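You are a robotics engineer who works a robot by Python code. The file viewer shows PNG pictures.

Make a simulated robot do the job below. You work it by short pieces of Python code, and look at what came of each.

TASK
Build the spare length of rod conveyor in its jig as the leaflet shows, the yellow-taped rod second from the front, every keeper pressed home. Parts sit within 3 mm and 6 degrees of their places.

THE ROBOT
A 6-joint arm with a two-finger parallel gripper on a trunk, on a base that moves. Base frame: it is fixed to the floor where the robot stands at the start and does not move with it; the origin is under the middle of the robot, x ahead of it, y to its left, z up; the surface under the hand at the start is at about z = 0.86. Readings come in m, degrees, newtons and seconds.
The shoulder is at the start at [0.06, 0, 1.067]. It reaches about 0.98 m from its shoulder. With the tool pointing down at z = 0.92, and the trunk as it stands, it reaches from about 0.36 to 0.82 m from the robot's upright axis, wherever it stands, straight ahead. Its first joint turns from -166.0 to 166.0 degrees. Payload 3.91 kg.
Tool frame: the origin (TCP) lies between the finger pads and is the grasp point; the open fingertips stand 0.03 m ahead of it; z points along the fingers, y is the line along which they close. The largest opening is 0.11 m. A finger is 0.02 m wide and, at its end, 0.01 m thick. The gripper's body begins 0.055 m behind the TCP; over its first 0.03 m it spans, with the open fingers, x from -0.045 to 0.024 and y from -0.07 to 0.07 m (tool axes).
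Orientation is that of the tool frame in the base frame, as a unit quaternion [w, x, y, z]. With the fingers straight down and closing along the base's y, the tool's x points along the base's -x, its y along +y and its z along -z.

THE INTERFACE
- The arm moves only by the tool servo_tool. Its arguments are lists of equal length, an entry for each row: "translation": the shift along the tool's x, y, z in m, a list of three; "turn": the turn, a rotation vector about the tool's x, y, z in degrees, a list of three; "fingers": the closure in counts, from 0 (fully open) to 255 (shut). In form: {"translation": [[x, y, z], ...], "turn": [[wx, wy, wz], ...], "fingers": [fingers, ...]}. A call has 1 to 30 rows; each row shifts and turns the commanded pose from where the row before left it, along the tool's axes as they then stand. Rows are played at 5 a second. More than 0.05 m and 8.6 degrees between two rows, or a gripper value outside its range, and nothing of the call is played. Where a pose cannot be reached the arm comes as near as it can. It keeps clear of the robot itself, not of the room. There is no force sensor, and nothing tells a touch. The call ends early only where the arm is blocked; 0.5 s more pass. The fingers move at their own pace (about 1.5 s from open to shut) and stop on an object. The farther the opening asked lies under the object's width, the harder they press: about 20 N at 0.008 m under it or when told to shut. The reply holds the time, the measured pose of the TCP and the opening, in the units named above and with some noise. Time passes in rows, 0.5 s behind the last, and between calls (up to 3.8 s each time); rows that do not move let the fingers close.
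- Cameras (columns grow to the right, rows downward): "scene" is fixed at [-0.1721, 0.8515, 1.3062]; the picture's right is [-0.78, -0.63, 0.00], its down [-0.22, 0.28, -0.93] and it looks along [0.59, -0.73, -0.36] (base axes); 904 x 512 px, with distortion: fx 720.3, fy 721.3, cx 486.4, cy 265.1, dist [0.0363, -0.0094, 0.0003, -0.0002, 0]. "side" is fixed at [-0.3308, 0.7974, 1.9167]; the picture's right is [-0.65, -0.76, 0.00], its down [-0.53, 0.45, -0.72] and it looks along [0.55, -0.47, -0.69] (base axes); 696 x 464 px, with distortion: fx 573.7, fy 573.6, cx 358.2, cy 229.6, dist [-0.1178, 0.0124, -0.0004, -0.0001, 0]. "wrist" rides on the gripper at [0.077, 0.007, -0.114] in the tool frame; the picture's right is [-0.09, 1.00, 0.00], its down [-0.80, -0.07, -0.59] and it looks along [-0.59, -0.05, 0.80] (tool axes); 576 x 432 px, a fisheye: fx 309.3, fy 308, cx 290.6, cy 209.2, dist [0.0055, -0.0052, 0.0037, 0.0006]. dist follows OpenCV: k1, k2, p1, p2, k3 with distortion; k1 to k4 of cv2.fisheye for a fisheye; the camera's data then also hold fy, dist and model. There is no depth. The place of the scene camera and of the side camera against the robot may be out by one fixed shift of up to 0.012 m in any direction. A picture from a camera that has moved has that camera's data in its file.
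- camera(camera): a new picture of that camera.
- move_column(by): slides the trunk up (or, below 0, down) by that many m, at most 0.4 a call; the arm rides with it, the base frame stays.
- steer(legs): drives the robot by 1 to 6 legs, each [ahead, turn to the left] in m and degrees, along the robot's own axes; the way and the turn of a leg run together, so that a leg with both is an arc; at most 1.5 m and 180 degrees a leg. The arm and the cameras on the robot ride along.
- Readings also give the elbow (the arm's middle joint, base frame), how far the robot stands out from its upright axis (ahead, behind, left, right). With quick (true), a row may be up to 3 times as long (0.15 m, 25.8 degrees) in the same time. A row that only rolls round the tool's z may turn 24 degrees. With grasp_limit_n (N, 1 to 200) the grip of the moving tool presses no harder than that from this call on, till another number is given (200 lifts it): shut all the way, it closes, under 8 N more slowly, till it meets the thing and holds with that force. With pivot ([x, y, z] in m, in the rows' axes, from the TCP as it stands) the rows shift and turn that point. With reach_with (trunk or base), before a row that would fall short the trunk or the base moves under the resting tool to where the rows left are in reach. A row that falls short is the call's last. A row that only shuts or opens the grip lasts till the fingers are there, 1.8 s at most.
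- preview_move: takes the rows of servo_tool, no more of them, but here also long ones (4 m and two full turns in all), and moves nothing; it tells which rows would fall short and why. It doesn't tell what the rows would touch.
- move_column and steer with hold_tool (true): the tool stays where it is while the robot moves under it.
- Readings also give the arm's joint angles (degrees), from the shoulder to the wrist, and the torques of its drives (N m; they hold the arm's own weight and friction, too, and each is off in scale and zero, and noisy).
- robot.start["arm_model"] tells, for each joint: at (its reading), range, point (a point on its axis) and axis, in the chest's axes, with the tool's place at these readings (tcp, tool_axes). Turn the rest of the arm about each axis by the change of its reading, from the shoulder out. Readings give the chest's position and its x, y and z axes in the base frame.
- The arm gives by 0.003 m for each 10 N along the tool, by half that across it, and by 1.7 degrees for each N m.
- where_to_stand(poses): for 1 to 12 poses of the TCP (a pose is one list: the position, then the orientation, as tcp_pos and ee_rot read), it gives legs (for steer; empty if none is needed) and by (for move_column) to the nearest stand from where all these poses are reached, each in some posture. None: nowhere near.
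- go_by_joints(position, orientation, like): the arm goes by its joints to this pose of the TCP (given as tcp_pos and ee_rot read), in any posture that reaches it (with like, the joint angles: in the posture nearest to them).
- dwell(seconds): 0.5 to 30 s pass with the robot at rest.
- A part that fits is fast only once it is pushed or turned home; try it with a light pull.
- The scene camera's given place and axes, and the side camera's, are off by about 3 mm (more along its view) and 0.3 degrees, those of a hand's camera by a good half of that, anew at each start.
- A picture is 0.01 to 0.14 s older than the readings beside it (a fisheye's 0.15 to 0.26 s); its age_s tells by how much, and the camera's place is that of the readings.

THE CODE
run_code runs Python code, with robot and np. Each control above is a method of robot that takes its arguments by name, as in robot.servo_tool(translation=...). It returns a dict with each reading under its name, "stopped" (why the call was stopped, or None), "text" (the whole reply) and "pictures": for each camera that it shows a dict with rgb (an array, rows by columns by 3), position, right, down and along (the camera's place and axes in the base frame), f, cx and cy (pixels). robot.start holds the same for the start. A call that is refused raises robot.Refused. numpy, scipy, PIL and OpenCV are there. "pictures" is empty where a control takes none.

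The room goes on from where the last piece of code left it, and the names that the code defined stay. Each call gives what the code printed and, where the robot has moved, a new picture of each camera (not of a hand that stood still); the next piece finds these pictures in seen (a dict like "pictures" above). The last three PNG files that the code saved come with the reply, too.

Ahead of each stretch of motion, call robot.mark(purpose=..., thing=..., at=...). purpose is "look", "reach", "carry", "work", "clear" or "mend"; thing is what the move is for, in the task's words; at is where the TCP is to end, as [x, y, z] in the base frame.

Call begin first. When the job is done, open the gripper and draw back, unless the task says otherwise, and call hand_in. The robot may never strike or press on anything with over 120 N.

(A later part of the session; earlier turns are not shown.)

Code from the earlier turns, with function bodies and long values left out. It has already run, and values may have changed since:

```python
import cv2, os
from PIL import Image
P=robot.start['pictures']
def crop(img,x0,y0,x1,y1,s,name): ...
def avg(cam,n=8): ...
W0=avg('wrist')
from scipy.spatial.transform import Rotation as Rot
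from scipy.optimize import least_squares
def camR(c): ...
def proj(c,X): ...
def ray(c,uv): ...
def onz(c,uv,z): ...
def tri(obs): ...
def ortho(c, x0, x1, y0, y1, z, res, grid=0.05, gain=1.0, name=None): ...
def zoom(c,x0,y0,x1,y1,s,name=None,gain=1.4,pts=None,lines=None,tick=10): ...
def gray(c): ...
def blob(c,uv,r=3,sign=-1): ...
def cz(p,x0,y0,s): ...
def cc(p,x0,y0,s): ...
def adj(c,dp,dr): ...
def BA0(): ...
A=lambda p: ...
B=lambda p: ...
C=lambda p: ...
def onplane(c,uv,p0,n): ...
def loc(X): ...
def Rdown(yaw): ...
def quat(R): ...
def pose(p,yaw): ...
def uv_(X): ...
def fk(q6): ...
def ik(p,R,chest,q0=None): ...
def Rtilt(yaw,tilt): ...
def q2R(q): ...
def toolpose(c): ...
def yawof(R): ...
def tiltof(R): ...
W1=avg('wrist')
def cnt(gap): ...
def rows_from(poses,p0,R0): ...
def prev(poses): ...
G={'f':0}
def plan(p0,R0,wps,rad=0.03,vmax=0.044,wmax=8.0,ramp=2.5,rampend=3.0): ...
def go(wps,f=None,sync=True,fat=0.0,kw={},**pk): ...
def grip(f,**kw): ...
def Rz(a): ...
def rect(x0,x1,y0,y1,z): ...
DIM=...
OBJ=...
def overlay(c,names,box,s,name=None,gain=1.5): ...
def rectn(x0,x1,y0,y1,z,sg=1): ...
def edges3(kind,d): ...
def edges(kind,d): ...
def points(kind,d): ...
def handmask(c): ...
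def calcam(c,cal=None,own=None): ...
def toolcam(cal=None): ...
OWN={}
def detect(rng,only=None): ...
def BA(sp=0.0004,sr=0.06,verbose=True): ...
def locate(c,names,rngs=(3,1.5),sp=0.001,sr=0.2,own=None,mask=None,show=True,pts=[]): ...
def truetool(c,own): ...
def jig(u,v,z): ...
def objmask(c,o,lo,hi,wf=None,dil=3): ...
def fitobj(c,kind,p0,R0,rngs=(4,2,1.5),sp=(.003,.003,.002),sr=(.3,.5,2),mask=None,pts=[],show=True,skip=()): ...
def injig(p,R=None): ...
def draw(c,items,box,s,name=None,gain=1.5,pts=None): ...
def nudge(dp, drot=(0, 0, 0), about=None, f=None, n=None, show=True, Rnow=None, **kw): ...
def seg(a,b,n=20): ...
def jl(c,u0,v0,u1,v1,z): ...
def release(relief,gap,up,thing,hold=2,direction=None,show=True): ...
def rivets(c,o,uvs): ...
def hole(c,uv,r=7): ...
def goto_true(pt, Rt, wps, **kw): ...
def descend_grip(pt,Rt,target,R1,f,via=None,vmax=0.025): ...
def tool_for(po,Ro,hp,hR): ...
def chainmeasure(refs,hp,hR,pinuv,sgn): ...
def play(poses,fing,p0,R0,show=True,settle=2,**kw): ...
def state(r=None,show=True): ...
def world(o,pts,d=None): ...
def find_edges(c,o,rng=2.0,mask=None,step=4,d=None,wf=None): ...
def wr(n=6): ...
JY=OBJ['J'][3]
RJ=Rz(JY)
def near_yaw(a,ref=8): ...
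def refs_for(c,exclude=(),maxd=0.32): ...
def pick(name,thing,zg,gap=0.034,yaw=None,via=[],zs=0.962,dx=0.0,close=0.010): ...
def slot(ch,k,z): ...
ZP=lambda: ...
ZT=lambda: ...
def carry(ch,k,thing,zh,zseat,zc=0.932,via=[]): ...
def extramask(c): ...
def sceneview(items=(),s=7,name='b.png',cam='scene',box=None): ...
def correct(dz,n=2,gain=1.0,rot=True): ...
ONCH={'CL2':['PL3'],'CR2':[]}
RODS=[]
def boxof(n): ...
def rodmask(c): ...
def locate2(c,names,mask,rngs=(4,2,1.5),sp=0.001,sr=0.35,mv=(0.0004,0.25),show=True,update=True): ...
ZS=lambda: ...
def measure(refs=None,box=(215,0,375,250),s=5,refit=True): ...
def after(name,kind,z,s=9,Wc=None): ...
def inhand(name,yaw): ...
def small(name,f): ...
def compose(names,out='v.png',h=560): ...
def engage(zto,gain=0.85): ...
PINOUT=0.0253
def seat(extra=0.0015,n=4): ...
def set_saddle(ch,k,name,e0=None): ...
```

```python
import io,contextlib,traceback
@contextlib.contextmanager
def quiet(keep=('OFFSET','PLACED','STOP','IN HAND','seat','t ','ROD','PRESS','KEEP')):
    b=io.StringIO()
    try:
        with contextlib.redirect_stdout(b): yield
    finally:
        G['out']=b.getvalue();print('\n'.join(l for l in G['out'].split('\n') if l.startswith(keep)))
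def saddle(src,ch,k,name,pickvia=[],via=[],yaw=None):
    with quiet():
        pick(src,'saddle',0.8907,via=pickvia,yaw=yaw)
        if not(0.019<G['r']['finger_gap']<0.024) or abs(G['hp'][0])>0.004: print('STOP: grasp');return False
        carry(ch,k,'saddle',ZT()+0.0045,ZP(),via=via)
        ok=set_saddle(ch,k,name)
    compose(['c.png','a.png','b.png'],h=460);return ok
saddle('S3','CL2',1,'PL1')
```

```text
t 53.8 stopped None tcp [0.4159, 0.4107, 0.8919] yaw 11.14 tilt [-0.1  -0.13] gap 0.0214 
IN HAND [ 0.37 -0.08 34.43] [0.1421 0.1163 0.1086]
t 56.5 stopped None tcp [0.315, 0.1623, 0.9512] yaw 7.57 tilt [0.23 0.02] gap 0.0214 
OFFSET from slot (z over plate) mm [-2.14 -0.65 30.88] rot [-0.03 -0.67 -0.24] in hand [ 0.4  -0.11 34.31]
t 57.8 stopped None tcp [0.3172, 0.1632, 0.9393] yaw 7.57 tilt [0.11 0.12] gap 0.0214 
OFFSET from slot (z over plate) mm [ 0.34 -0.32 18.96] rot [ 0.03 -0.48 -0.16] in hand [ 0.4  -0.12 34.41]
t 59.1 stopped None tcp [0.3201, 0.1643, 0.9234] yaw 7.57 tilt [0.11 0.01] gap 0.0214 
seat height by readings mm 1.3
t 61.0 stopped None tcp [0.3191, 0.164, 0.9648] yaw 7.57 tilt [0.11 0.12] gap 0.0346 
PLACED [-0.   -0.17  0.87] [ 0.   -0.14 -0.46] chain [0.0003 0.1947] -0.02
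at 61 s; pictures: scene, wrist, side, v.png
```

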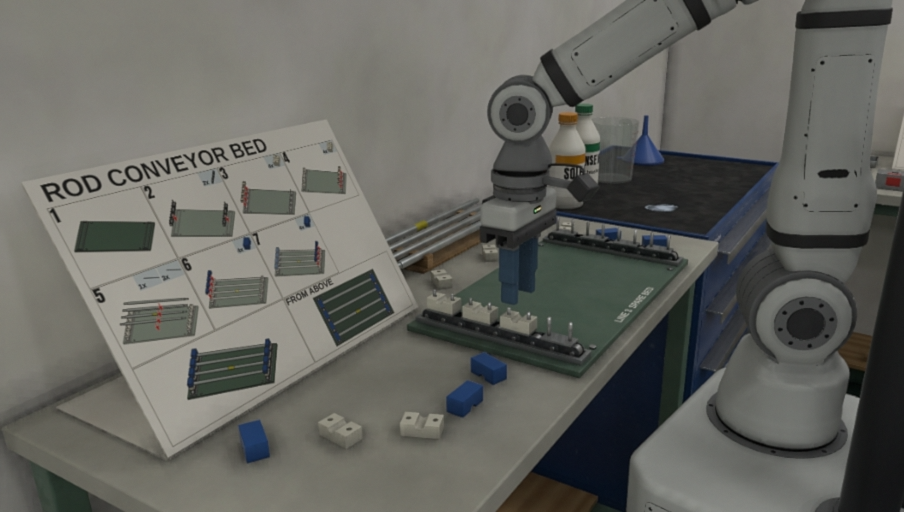

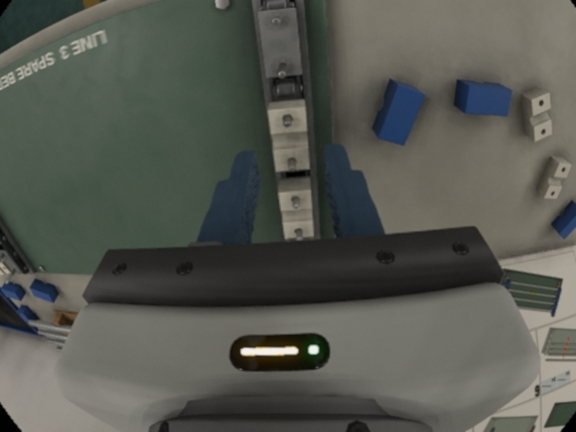

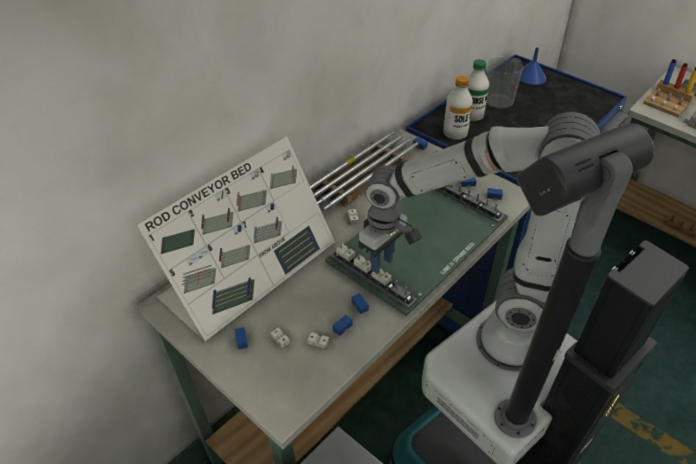

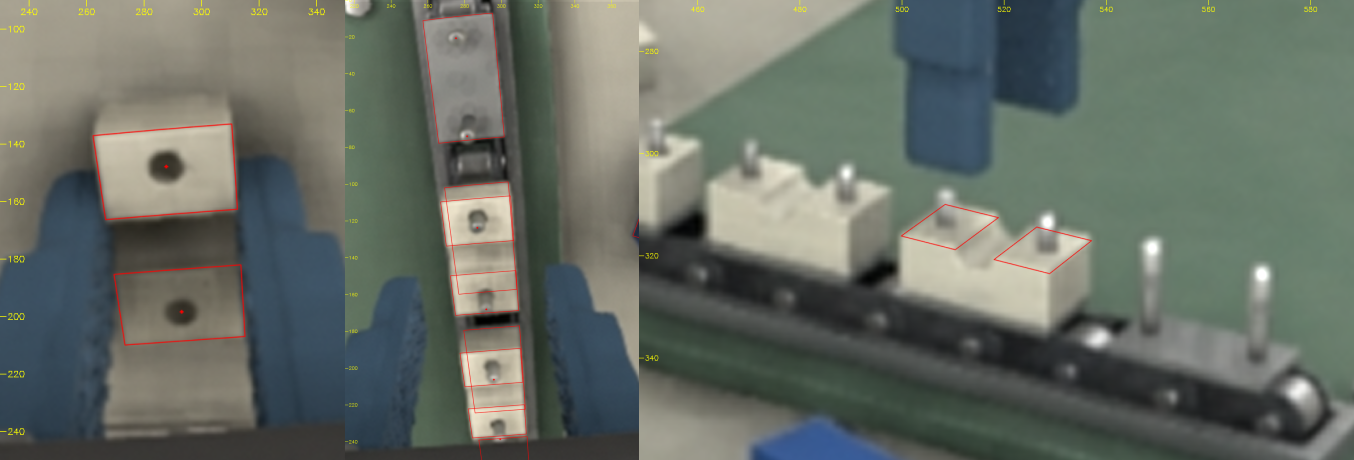

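```python
saddle('S4','CL2',0,'PL0')
```

```text
t 64.6 stopped None tcp [0.3454, 0.4389, 0.8912] yaw 1.72 tilt [0.23 0.  ] gap 0.0215 
IN HAND [-0.83 -0.16 32.99] [ 0.0353  0.2288 -0.2291]
t 67.6 stopped None tcp [0.2587, 0.1553, 0.9507] yaw 8.02 tilt [ 0.02 -0.23] gap 0.0215 
OFFSET from slot (z over plate) mm [ 0.29  0.36 30.7 ] rot [-0.49 -0.3  -0.25] in hand [-0.86 -0.18 32.83]
t 68.9 stopped None tcp [0.259, 0.1555, 0.9372] yaw 8.60 tilt [ 0.25 -0.33] gap 0.0215 
OFFSET from slot (z over plate) mm [-0.21 -0.07 17.89] rot [-0.53 -0.23  0.26] in hand [-0.87 -0.15 32.86]
t 70.2 stopped None tcp [0.2584, 0.156, 0.9213] yaw 8.60 tilt [0.11 0.01] gap 0.0215 
seat height by readings mm 0.6
t 72.2 stopped None tcp [0.2577, 0.1562, 0.9616] yaw 8.60 tilt [0.11 0.01] gap 0.0346 
PLACED [-0.09  0.5   1.24] [ 0.02 -0.24  0.  ] chain [0.0002 0.1948] 0.03
at 72 s; pictures: scene, wrist, side, v.png
```

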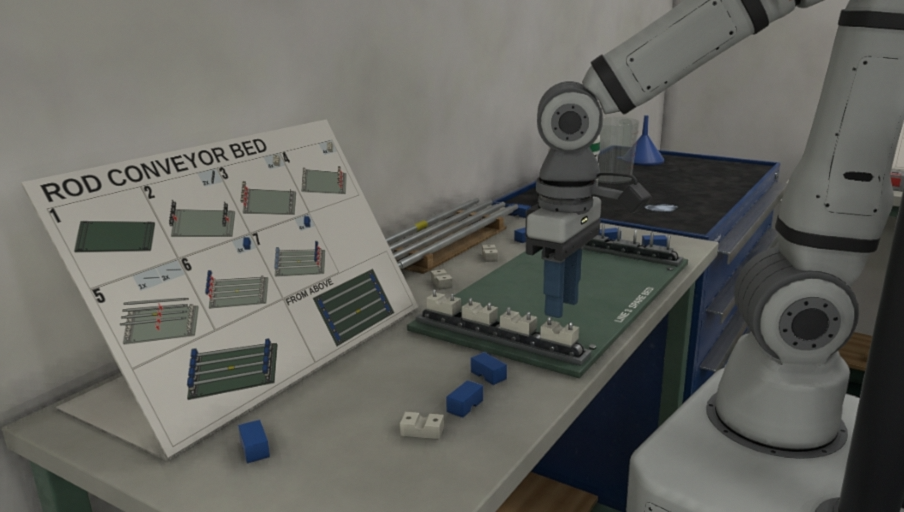

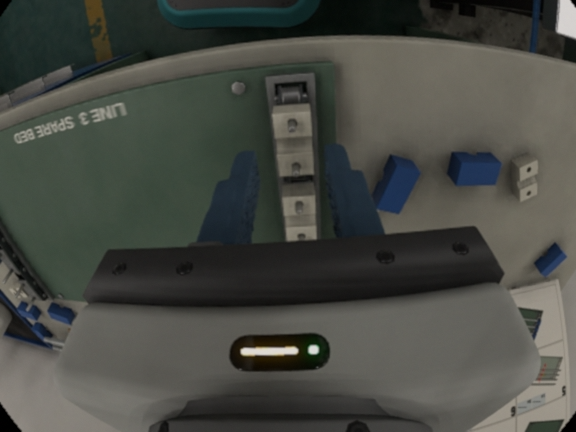

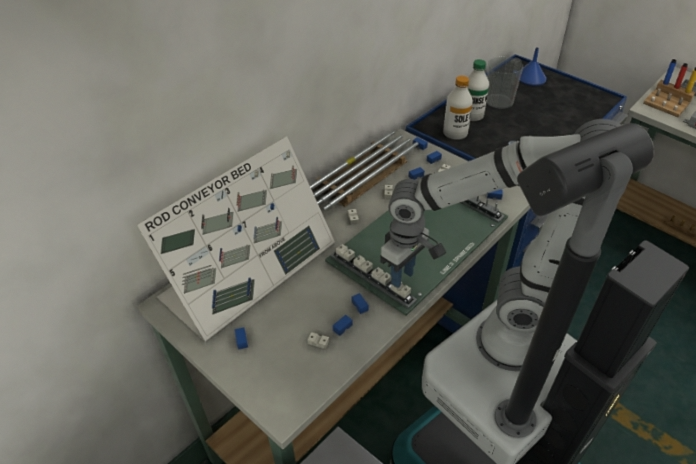

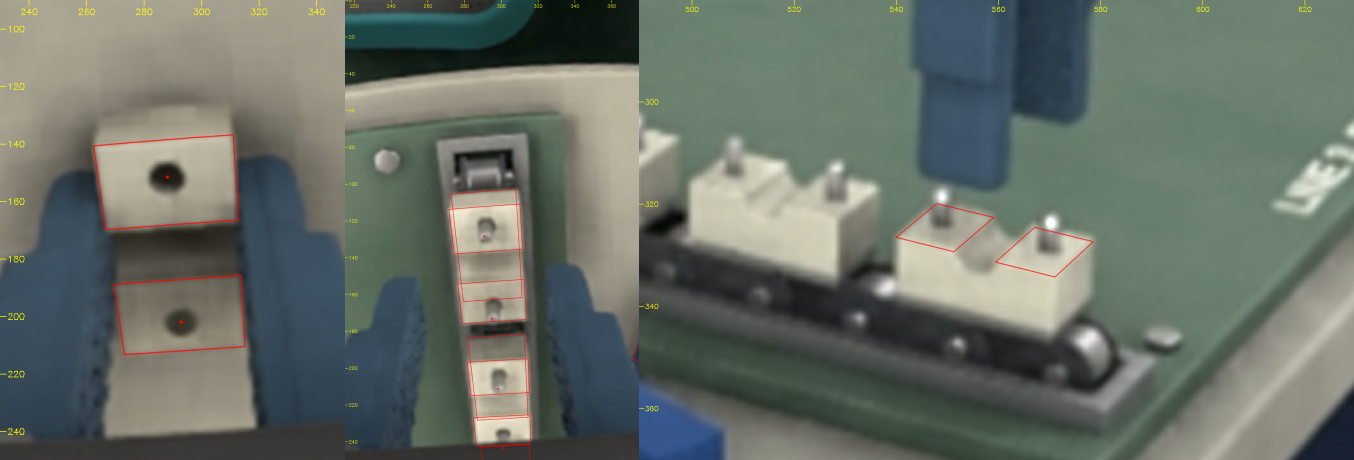

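```python
saddle('S5','CR2',3,'PR3')
```

```text
t 75.6 stopped None tcp [0.2863, 0.3806, 0.8908] yaw 30.49 tilt [-0.25  0.05] gap 0.0217 
IN HAND [ 1.65 -0.1  33.65] [-0.0884  0.0709  0.0965]
t 79.9 stopped None tcp [0.4902, -0.2085, 0.9504] yaw 7.91 tilt [0.09 0.35] gap 0.0217 
OFFSET from slot (z over plate) mm [ 0.44 -3.47 29.17] rot [ 0.19 -0.51 -0.03] in hand [ 1.62 -0.24 33.39]
STOP: offset
at 80 s; pictures: scene, wrist, side, v.png
```

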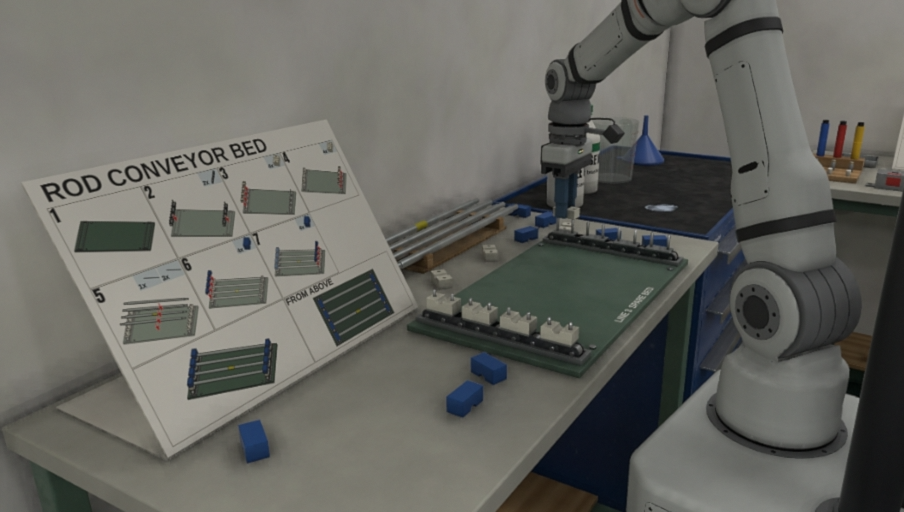

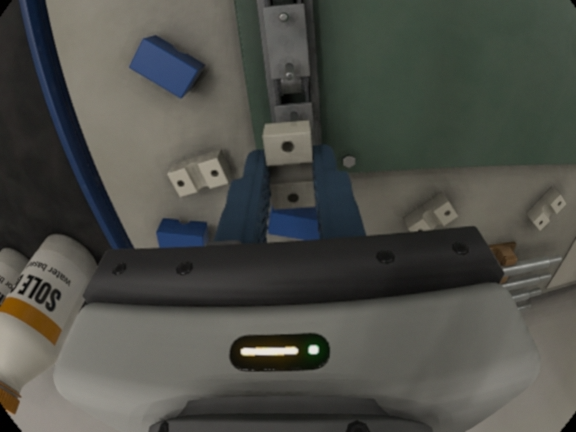

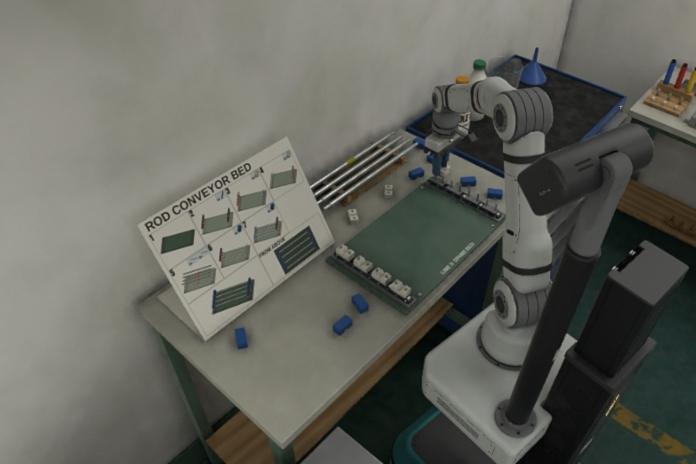

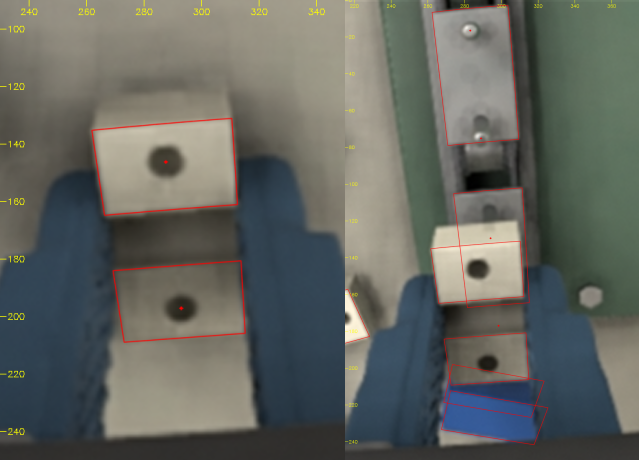

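```python
def align():
    for i in range(2):
        e=G['e']
        if np.hypot(e[0],e[1])<=0.0024 and e[2]>=PINOUT+0.0008: return
        if np.hypot(e[0],e[1])>0.007: return
        correct(PINOUT+0.003-e[2],n=2,gain=0.9);measure()
_ss=set_saddle
def set_saddle(ch,k,name):
    align();return _ss(ch,k,name)
with quiet(): set_saddle('CR2',3,'PR3')
compose(['a.png','b.png'],h=460)
```

```text
t 81.0 stopped None tcp [0.4884, -0.2043, 0.9486] yaw 7.91 tilt [0.09 0.35] gap 0.0217 
OFFSET from slot (z over plate) mm [-0.64  1.37 28.24] rot [ 0.21 -0.55 -0.08] in hand [ 1.62 -0.24 33.37]
t 82.3 stopped None tcp [0.4886, -0.2061, 0.9403] yaw 7.91 tilt [0.09 0.35] gap 0.0217 
OFFSET from slot (z over plate) mm [-0.16 -0.28 19.42] rot [ 0.22 -0.28 -0.07] in hand [ 1.59 -0.25 33.52]
t 83.6 stopped None tcp [0.49, -0.2058, 0.9226] yaw 7.80 tilt [-0.02  0.34] gap 0.0217 
seat height by readings mm 1.3
t 85.5 stopped None tcp [0.4909, -0.2084, 0.961] yaw 7.80 tilt [0.1  0.24] gap 0.0334 
PLACED [ 0.05 -0.02 -0.19] [-0.02  0.18 -0.37] chain [ 0.0005 -0.1957] 0.12
at 86 s; pictures: scene, wrist, side, v.png
```

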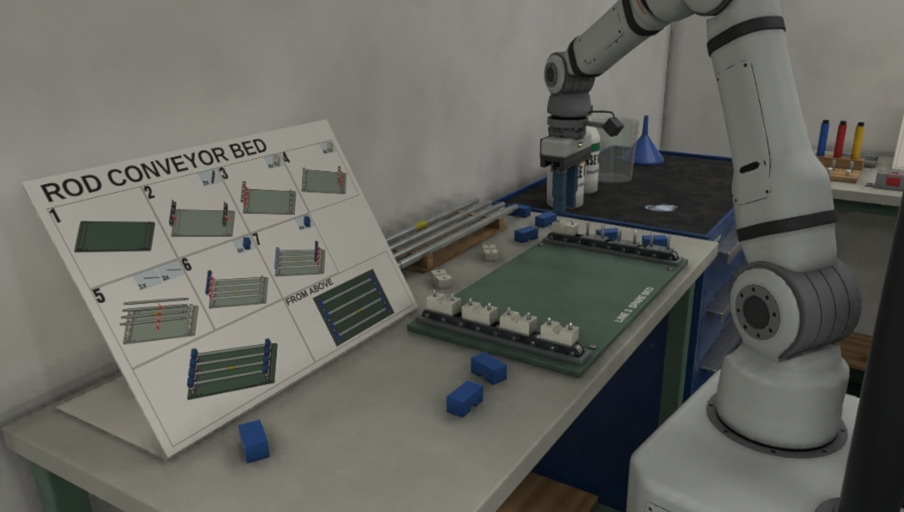

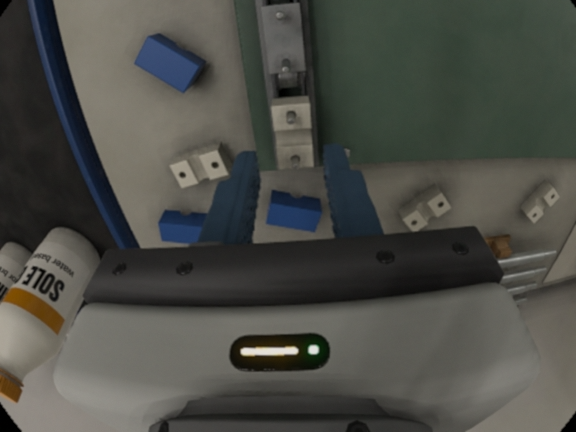

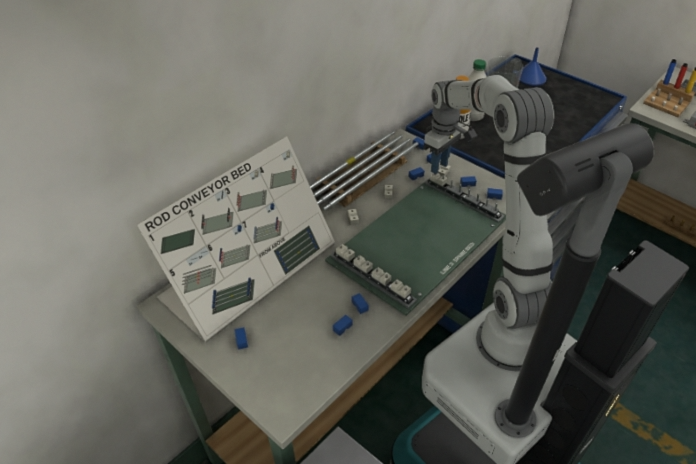

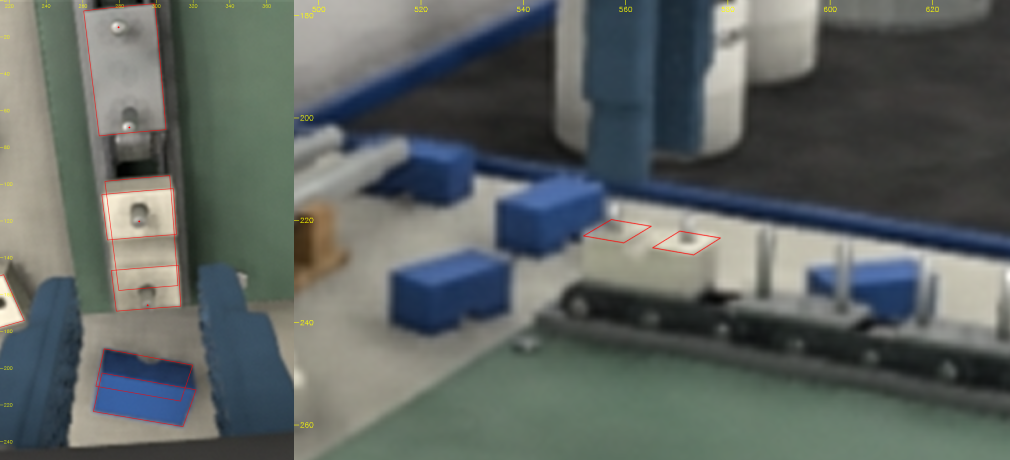

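```python
saddle('S8','CR2',2,'PR2')
```

```text
t 90.0 stopped None tcp [0.5276, -0.2759, 0.8901] yaw -70.78 tilt [0. 0.] gap 0.0213 
IN HAND [-2.1  -0.29 32.87] [ 0.0102  0.3907 -0.0507]
t 93.5 stopped None tcp [0.4285, -0.215, 0.9503] yaw 7.91 tilt [0.33 0.25] gap 0.0213 
OFFSET from slot (z over plate) mm [ 0.84 -0.72 30.97] rot [ 0.37 -0.52  0.  ] in hand [-1.74 -0.27 32.62]
t 94.8 stopped None tcp [0.4281, -0.215, 0.9406] yaw 7.91 tilt [0.2  0.36] gap 0.0213 
OFFSET from slot (z over plate) mm [-0.48 -0.46 20.28] rot [ 0.47 -0.08 -0.09] in hand [-1.73 -0.29 32.83]
t 96.1 stopped None tcp [0.4257, -0.2136, 0.9218] yaw 7.91 tilt [0.21 0.24] gap 0.0213 
seat height by readings mm 1.2
t 98.0 stopped None tcp [0.4261, -0.2128, 0.9615] yaw 7.91 tilt [0.21 0.24] gap 0.0346 
PLACED [-0.19  0.14  1.37] [ 0.02 -0.1  -0.15] chain [ 0.     -0.1957] 0.02
at 98 s; pictures: scene, wrist, side, v.png
```

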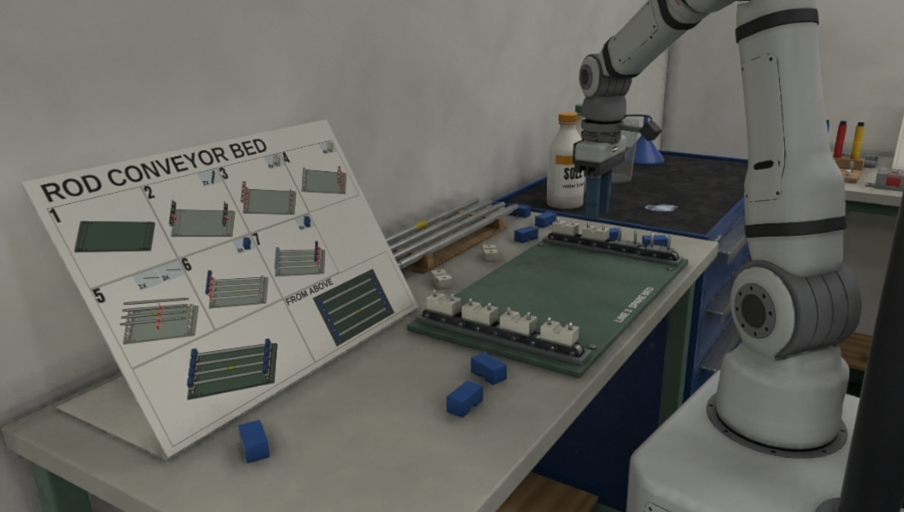

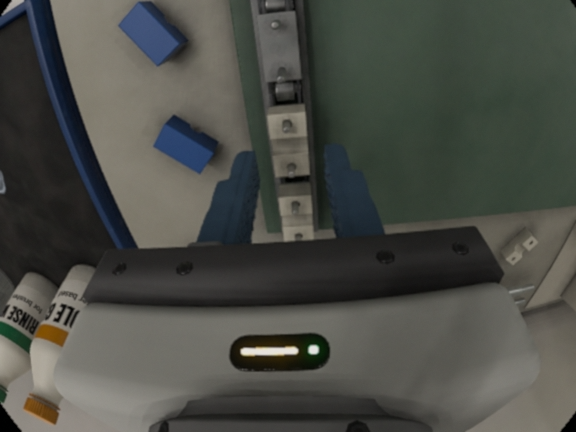

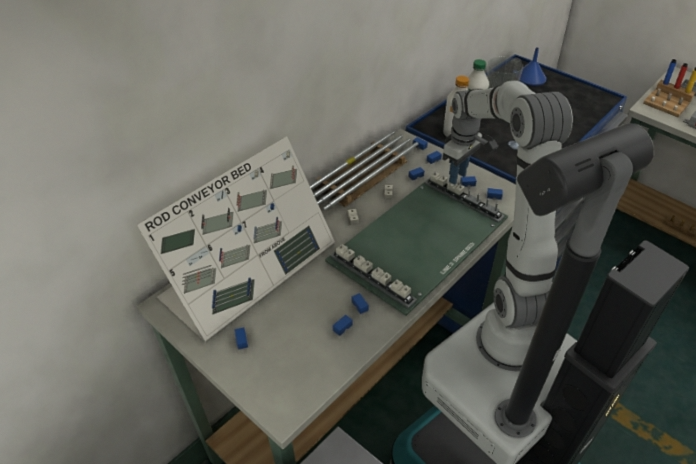

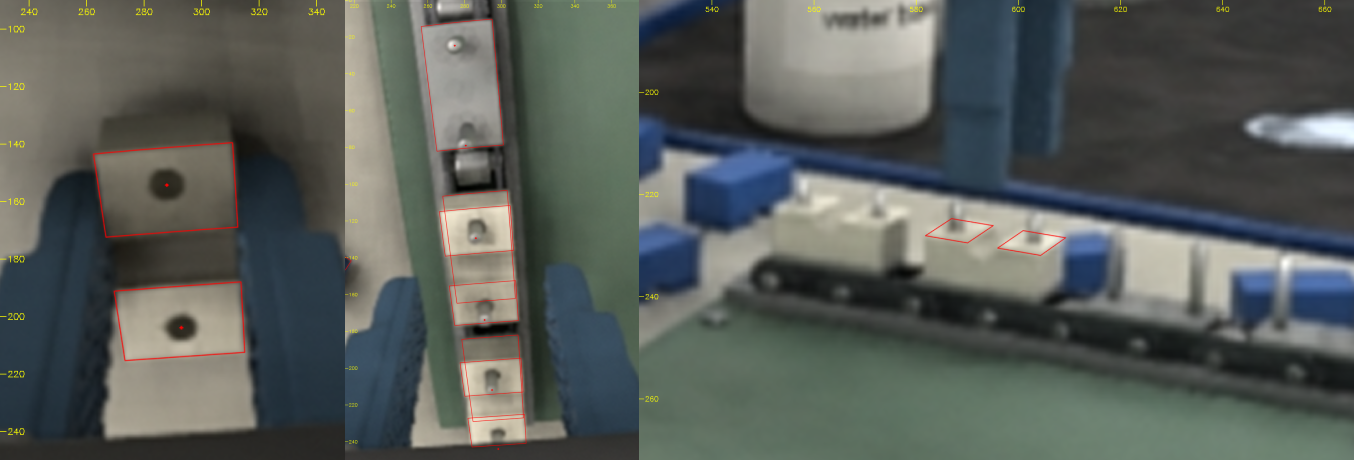

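```python
ok=saddle('S7','CR2',1,'PR1');WS7=G['Wg']
if ok:
    os.rename('v.png','v1.png');ok=saddle('S6','CR2',0,'PR0');WS6=G['Wg']
```

```text
t 101.9 stopped None tcp [0.5628, -0.0841, 0.8901] yaw -43.43 tilt [ 0.06 -0.15] gap 0.0217 
IN HAND [ 0.35 -0.29 33.03] [-0.2147  0.4611 -0.0286]
t 104.8 stopped None tcp [0.3736, -0.2221, 0.9531] yaw 7.79 tilt [0.3  0.59] gap 0.0217 
OFFSET from slot (z over plate) mm [ 1.45  0.23 32.75] rot [ 0.6  -0.09 -0.3 ] in hand [ 0.43 -0.3  32.92]
t 106.1 stopped None tcp [0.3705, -0.2213, 0.9399] yaw 8.37 tilt [0.31 0.48] gap 0.0217 
OFFSET from slot (z over plate) mm [-0.83  0.16 20.04] rot [ 0.43 -0.06  0.12] in hand [ 0.38 -0.3  32.98]
t 107.4 stopped None tcp [0.3701, -0.2222, 0.9214] yaw 8.26 tilt [0.32 0.37] gap 0.0217 
seat height by readings mm 0.7
t 109.3 stopped None tcp [0.3692, -0.2251, 0.9598] yaw 8.26 tilt [0.32 0.37] gap 0.0344 
PLACED [-0.34 -0.22  1.42] [ 0.04 -0.19  0.05] chain [-0.0008 -0.1954] 0.13
t 113.5 stopped None tcp [0.5475, 0.0609, 0.89] yaw -29.07 tilt [-0.2 -0.3] gap 0.0214 
IN HAND [-0.54 -0.15 32.99] [0.5719 0.0648 0.1291]
t 116.8 stopped None tcp [0.3106, -0.229, 0.9468] yaw 7.45 tilt [ 0.24 -0.21] gap 0.0214 
OFFSET from slot (z over plate) mm [-1.24  1.84 26.47] rot [ 0.38 -0.39 -0.51] in hand [-0.5  -0.08 32.86]
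t 118.1 stopped None tcp [0.3128, -0.2289, 0.9404] yaw 8.02 tilt [ 0.25 -0.33] gap 0.0214 
OFFSET from slot (z over plate) mm [-0.24  0.63 19.62] rot [ 0.19  0.02 -0.  ] in hand [-0.48 -0.08 33.02]
t 119.4 stopped None tcp [0.3137, -0.2293, 0.9213] yaw 8.02 tilt [ 0.14 -0.33] gap 0.0214 
seat height by readings mm 0.6
t 121.3 stopped None tcp [0.3129, -0.2303, 0.9626] yaw 8.02 tilt [ 0.14 -0.33] gap 0.0347 
PLACED [0.52 0.46 1.41] [ 0.   -0.16 -0.14] chain [-0.0009 -0.1954] 0.16
at 121 s; pictures: scene, wrist, side, v1.png, v.png
```

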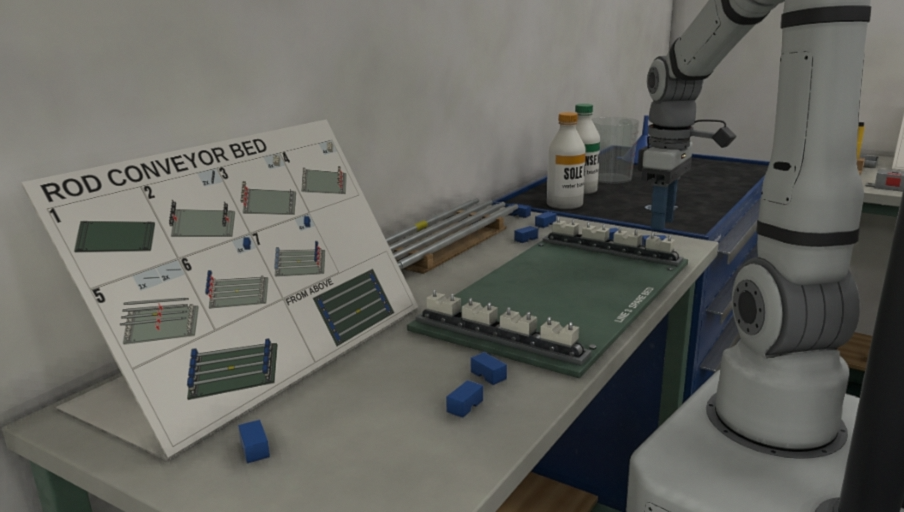

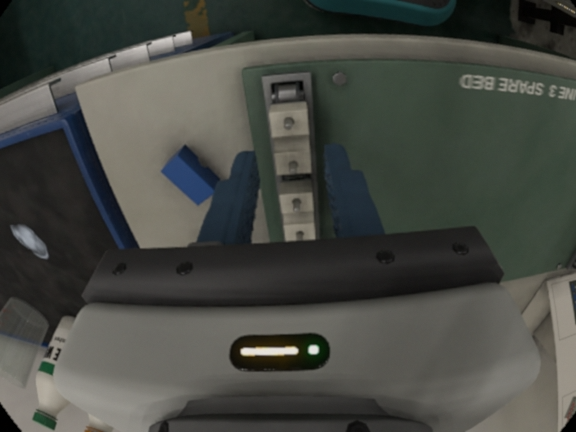

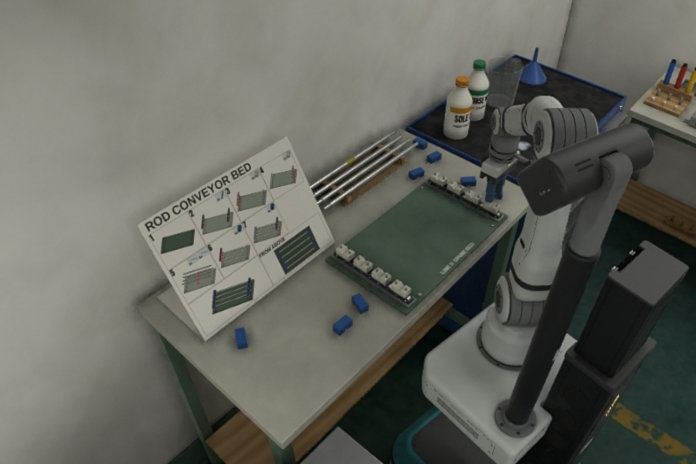

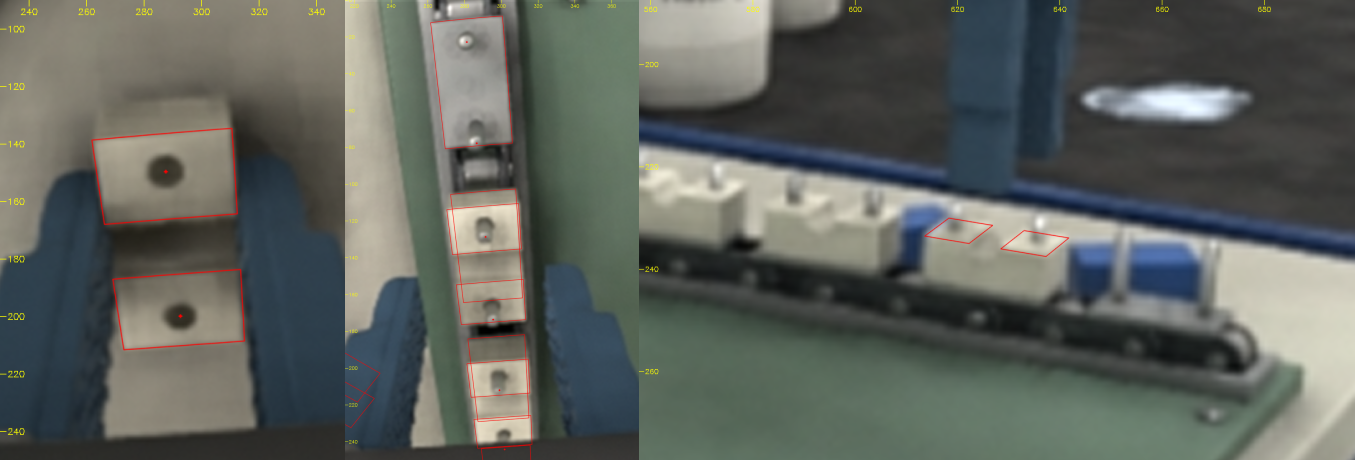

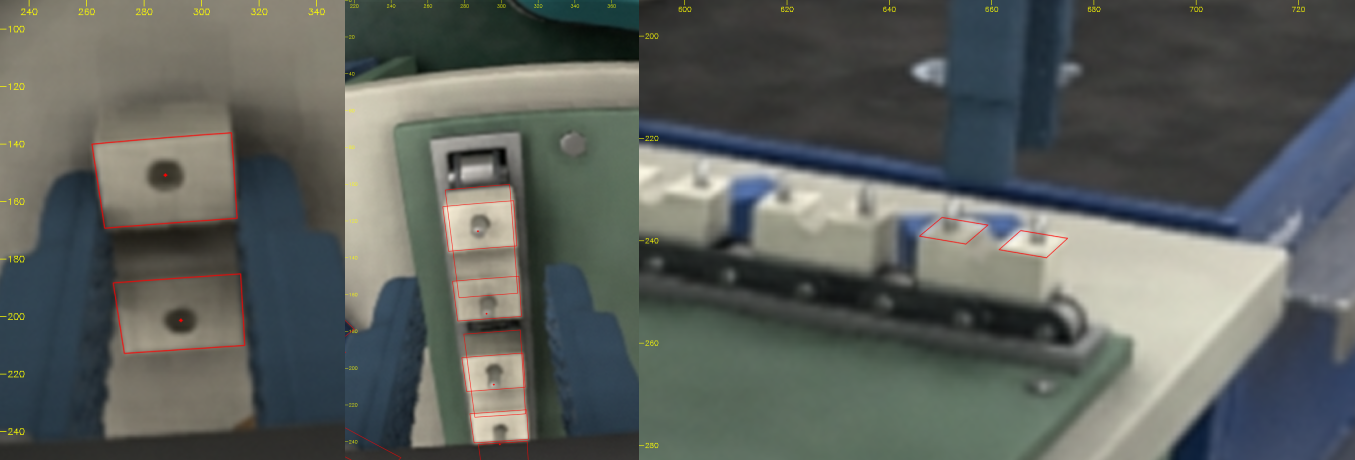

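```python
def orthoJ(c,u0,u1,v0,v1,z,res,name=None,gain=1.5,grid=0.02):
    us=np.arange(u1,u0,-res);vs=np.arange(v1,v0,-res);Ug,Vg=np.meshgrid(us,vs,indexing='ij')
    X=np.stack([Ug,Vg,np.zeros_like(Ug)],-1)@RJ.T+[OBJ['J'][1],OBJ['J'][2],z]
    uv=proj(c,X).astype(np.float32)
    im=cv2.remap(c.get('f32',c['rgb']).astype(np.float32),uv[...,0],uv[...,1],cv2.INTER_CUBIC);im=np.ascontiguousarray(np.clip(im*gain,0,255).astype(np.uint8))
    for x in np.arange(np.ceil(u0/grid)*grid,u1,grid):
        v=int(round((u1-x)/res));cv2.line(im,(0,v),(12,v),(255,255,0),1);cv2.putText(im,'%.0f'%(x*1000),(14,v+4),0,0.4,(255,255,0),1)
    for y in np.arange(np.ceil(v0/grid)*grid,v1,grid):
        u=int(round((v1-y)/res));cv2.line(im,(u,0),(u,12),(255,255,0),1);cv2.putText(im,'%.0f'%(y*1000),(u-12,24),0,0.4,(255,255,0),1)
    if name: Image.fromarray(im).save(name)
    return im
Image.fromarray(np.hstack([WS7['rgb'],WS6['rgb']])).save('a.png')
c0=calcam(W0,own=OWN['W0'])
orthoJ(c0,0.22,0.37,-0.34,0.13,0.8855,0.0003,'b.png')
```

```text
at 121 s; pictures: a.png, b.png
```

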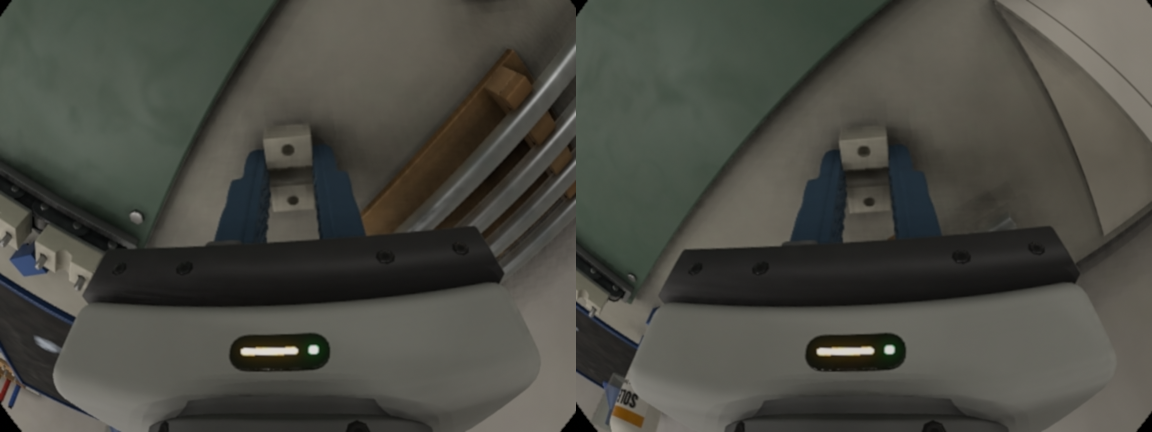

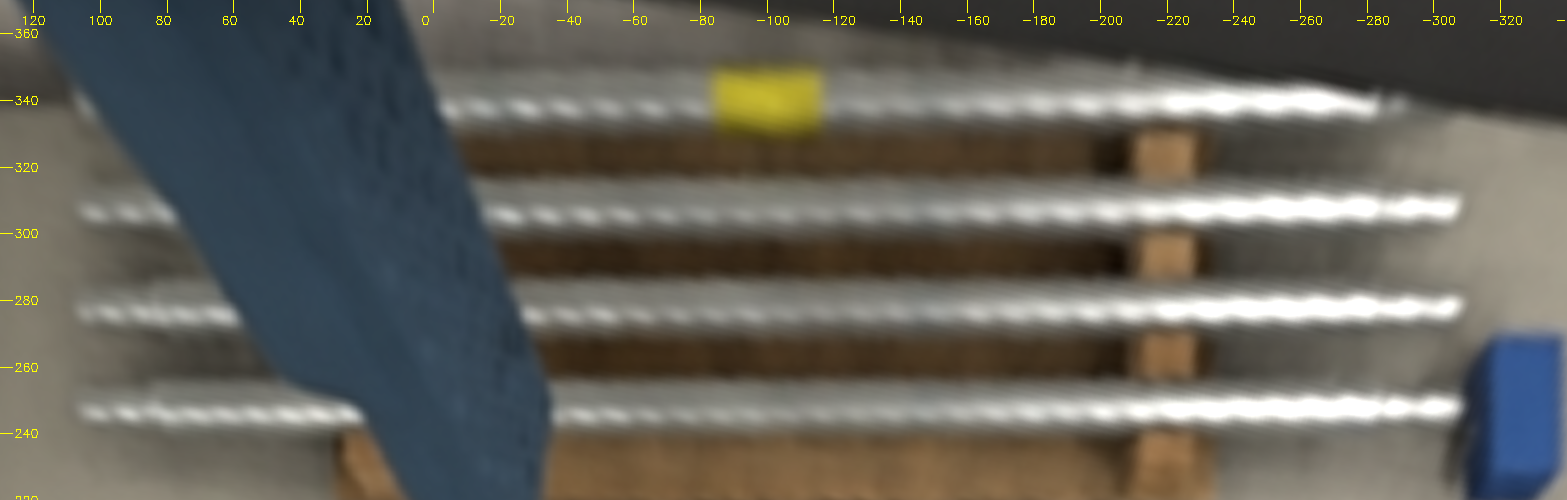

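```python
import json,glob
views={}
for fjs in sorted(glob.glob('pics/*_wrist.json')):
    j=json.load(open(fjs));key=tuple(np.round(j['position'],4));views.setdefault(key,[]).append(fjs)
print(len(views),json.load(open(fjs)).keys())
def loadview(key):
    fs=views[key];j=json.load(open(fs[0]));c=dict(P['wrist'])
    for k in('position','right','down','along'): c[k]=np.array(j[k])
    ims=[np.array(Image.open(f.replace('.json','.png')).convert('RGB')).astype(np.float32) for f in fs]
    c['f32']=np.mean(ims,0);c['rgb']=c['f32'].astype(np.uint8);c['chains']=True;c['gap']=0.034;return c
ends={'L':jig(0.248,0.09,0.8855),'R':jig(0.248,-0.29,0.8855),'L3':jig(0.308,0.09,0.8855),'R3':jig(0.308,-0.29,0.8855)}
keys=list(views)
for i,key in enumerate(keys):
    j=json.load(open(views[key][0]));c=dict(P['wrist']);c.update({k:np.array(j[k]) for k in('position','right','down','along')});c['gap']=0.03
    m=handmask(c);s=''
    for n,X in ends.items():
        u=proj(c,X)
        if 3<u[0]<572 and 3<u[1]<428 and not m[int(u[1]),int(u[0])]:
            ppm=np.linalg.norm(proj(c,X+RJ@[0,0.001,0])-u)
            if ppm>0.6: s+=' %s(%d,%d) %.2fpx/mm'%(n,u[0],u[1],ppm)
    if s: print(i,len(views[key]),np.round(key,3),s)
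```

```text
52 dict_keys(['position', 'right', 'down', 'along', 'f', 'cx', 'cy', 'fy', 'dist', 'model', 'age_s'])
2 16 [ 0.363 -0.158  1.159]  L(498,218) 0.61px/mm
17 7 [0.323 0.298 1.005]  L(41,319) 0.69px/mm
40 6 [ 0.508 -0.2    1.004]  R3(550,243) 1.26px/mm
at 121 s; pictures: none, as the robot has not moved
```

```python
c1=calcam(W1,own=OWN['W1']);v17=loadview(keys[17]);v40=loadview(keys[40])
S2=calcam(avg('scene',8));D2=calcam(avg('side',8))
a=[orthoJ(c,0.23,0.35,0.05,0.13,0.8855,0.00025,gain=g) for c,g in((c1,1.5),(calcam(v17),2),(S2,1.5),(D2,1.1),(c0,1.3))]
b=[orthoJ(c,0.23,0.35,-0.33,-0.25,0.8855,0.00025,gain=g) for c,g in((c1,1.5),(calcam(v40),2),(S2,1.5),(D2,1.1),(c0,1.0))]
w=min(np.hstack(a).shape[1],np.hstack(b).shape[1])
Image.fromarray(np.vstack([np.hstack(a)[:,:w],np.hstack(b)[:,:w]])).save('a.png')
```

```text
at 121 s; pictures: a.png
```

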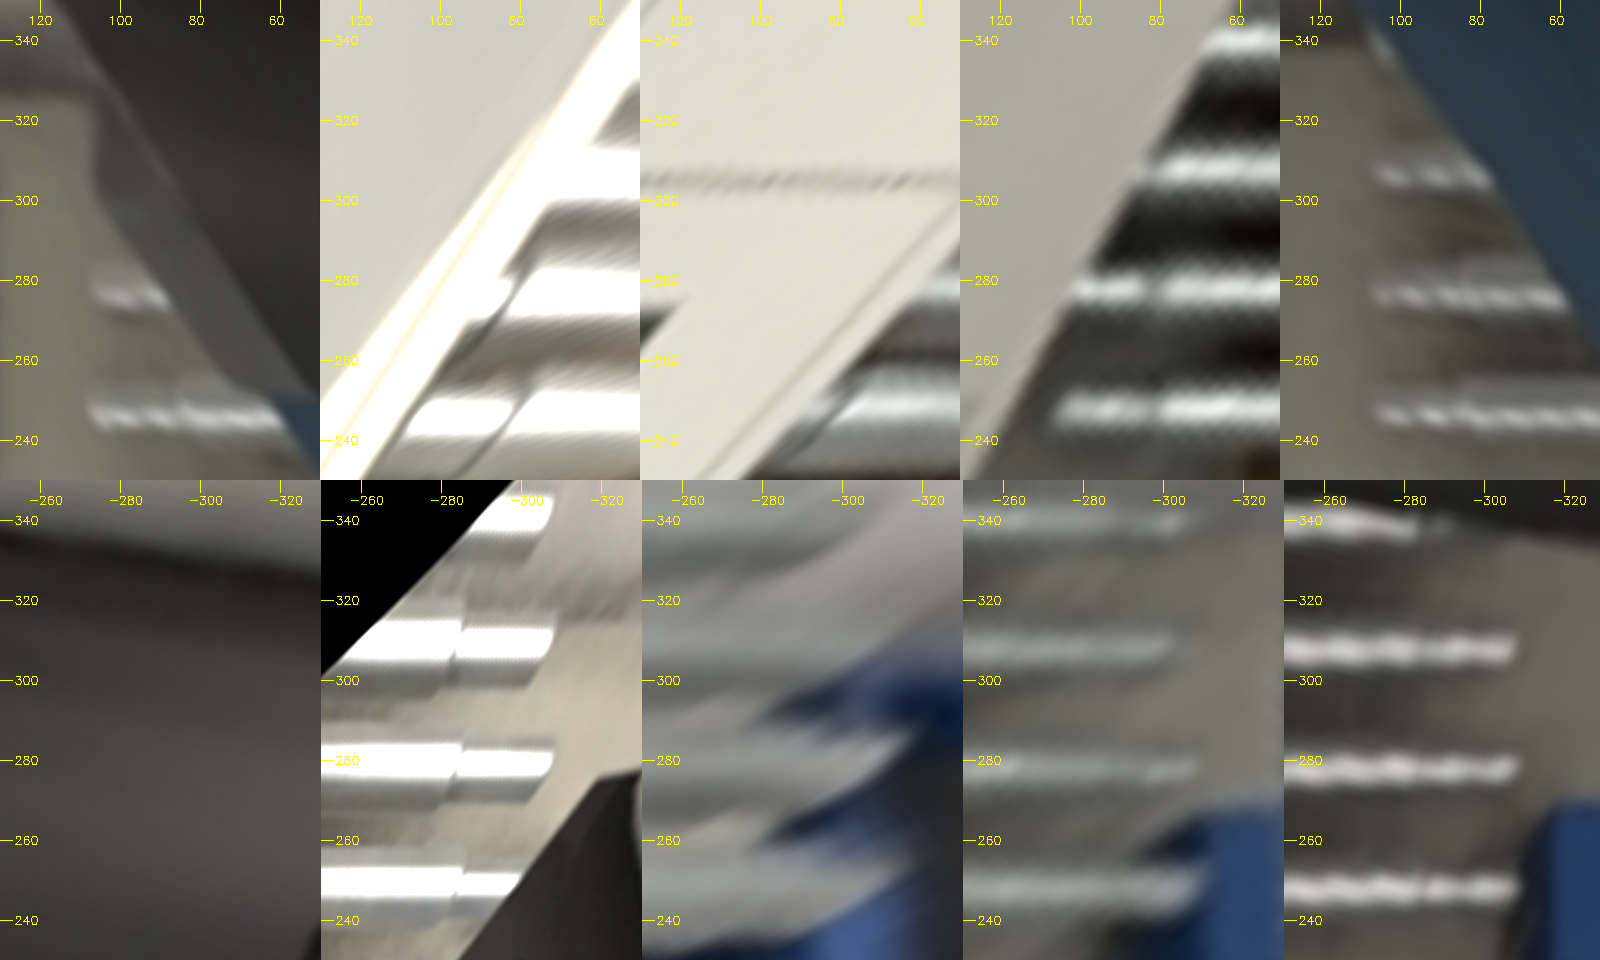

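```python
v40['gap']=v17['gap']=0.022
mm=np.zeros((432,576),np.uint8);mm[110:240,255:325]=1
o40=locate(v40,['J','K4','K5','K7','K8','CR2','PR3'],mask=handmask(v40)|mm,rngs=(6,3,1.5),sp=0.0015,sr=0.4)
o17=locate(v17,['J','K3','S2','S3','S4','S5','CL2'],mask=handmask(v17)|mm,rngs=(6,3,1.5),sp=0.0015,sr=0.4)
c40=calcam(v40,own=o40);c17=calcam(v17,own=o17)
ROD=dict(r=0.007,rj=0.005,hb=0.183,hl=0.206)
def rodlines(c,ctr,ax,d=None):
    d=d or ROD;L=[];ax=np.asarray(ax);w=c['position']-ctr;w-=ax*(w@ax);D_=np.linalg.norm(w);w/=D_;n=np.cross(ax,w)
    for r,s0,s1 in((d['r'],-d['hb'],d['hb']),(d['rj'],d['hb'],d['hl']),(d['rj'],-d['hl'],-d['hb'])):
        for sg in(-1,1):
            o=r*(sg*n*np.sqrt(1-(r/D_)**2)+w*r/D_);L.append(proj(c,ctr+o+np.linspace(s0,s1,40)[:,None]*ax))
    t=np.linspace(-np.pi/2,np.pi/2,15)[:,None]
    for r,s in((d['r'],d['hb']),(d['r'],-d['hb']),(d['rj'],d['hl']),(d['rj'],-d['hl'])):
        L.append(proj(c,ctr+s*ax+r*(np.cos(t)*w+np.sin(t)*n)))
    return L
RU=[0.2475,0.2775,0.3075,0.3375];RV=-0.1005;RZ=0.8855
def rodviews(views_,us=RU):
    ims=[]
    for c,box,s,g in views_:
        L=[]
        for u in us: L+=rodlines(c,jig(u,RV,RZ),RJ[:,1])
        ims.append(zoom(c,*box,s,gain=g,lines=L))
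    h=min(i.shape[0] for i in ims);return np.hstack([i[:h] for i in ims])
Image.fromarray(rodviews([(c40,(486,180,576,290),7,1.2),(c17,(0,285,70,365),9.6,1.3),(S2,(390,240,430,280),19.2,1.3)])).save('a.png')
```

```text
located n 330 med 0.19 own [-0.02  0.01 -0.94] [-0.25  0.06 -0.14] sd [0.12 0.11 0.08] 
  tool [ 0.5265 -0.2755  0.8896] yaw -70.90 tilt [-0.02 -0.3 ]
located n 250 med 0.19 own [-0.19 -0.65  0.58] [-0.01 -0.11  0.27] sd [0.16 0.13 0.07] 
  tool [0.3987 0.3143 0.8916] yaw 18.20 tilt [ 0.06 -0.17]
at 121 s; pictures: none, as the robot has not moved
```

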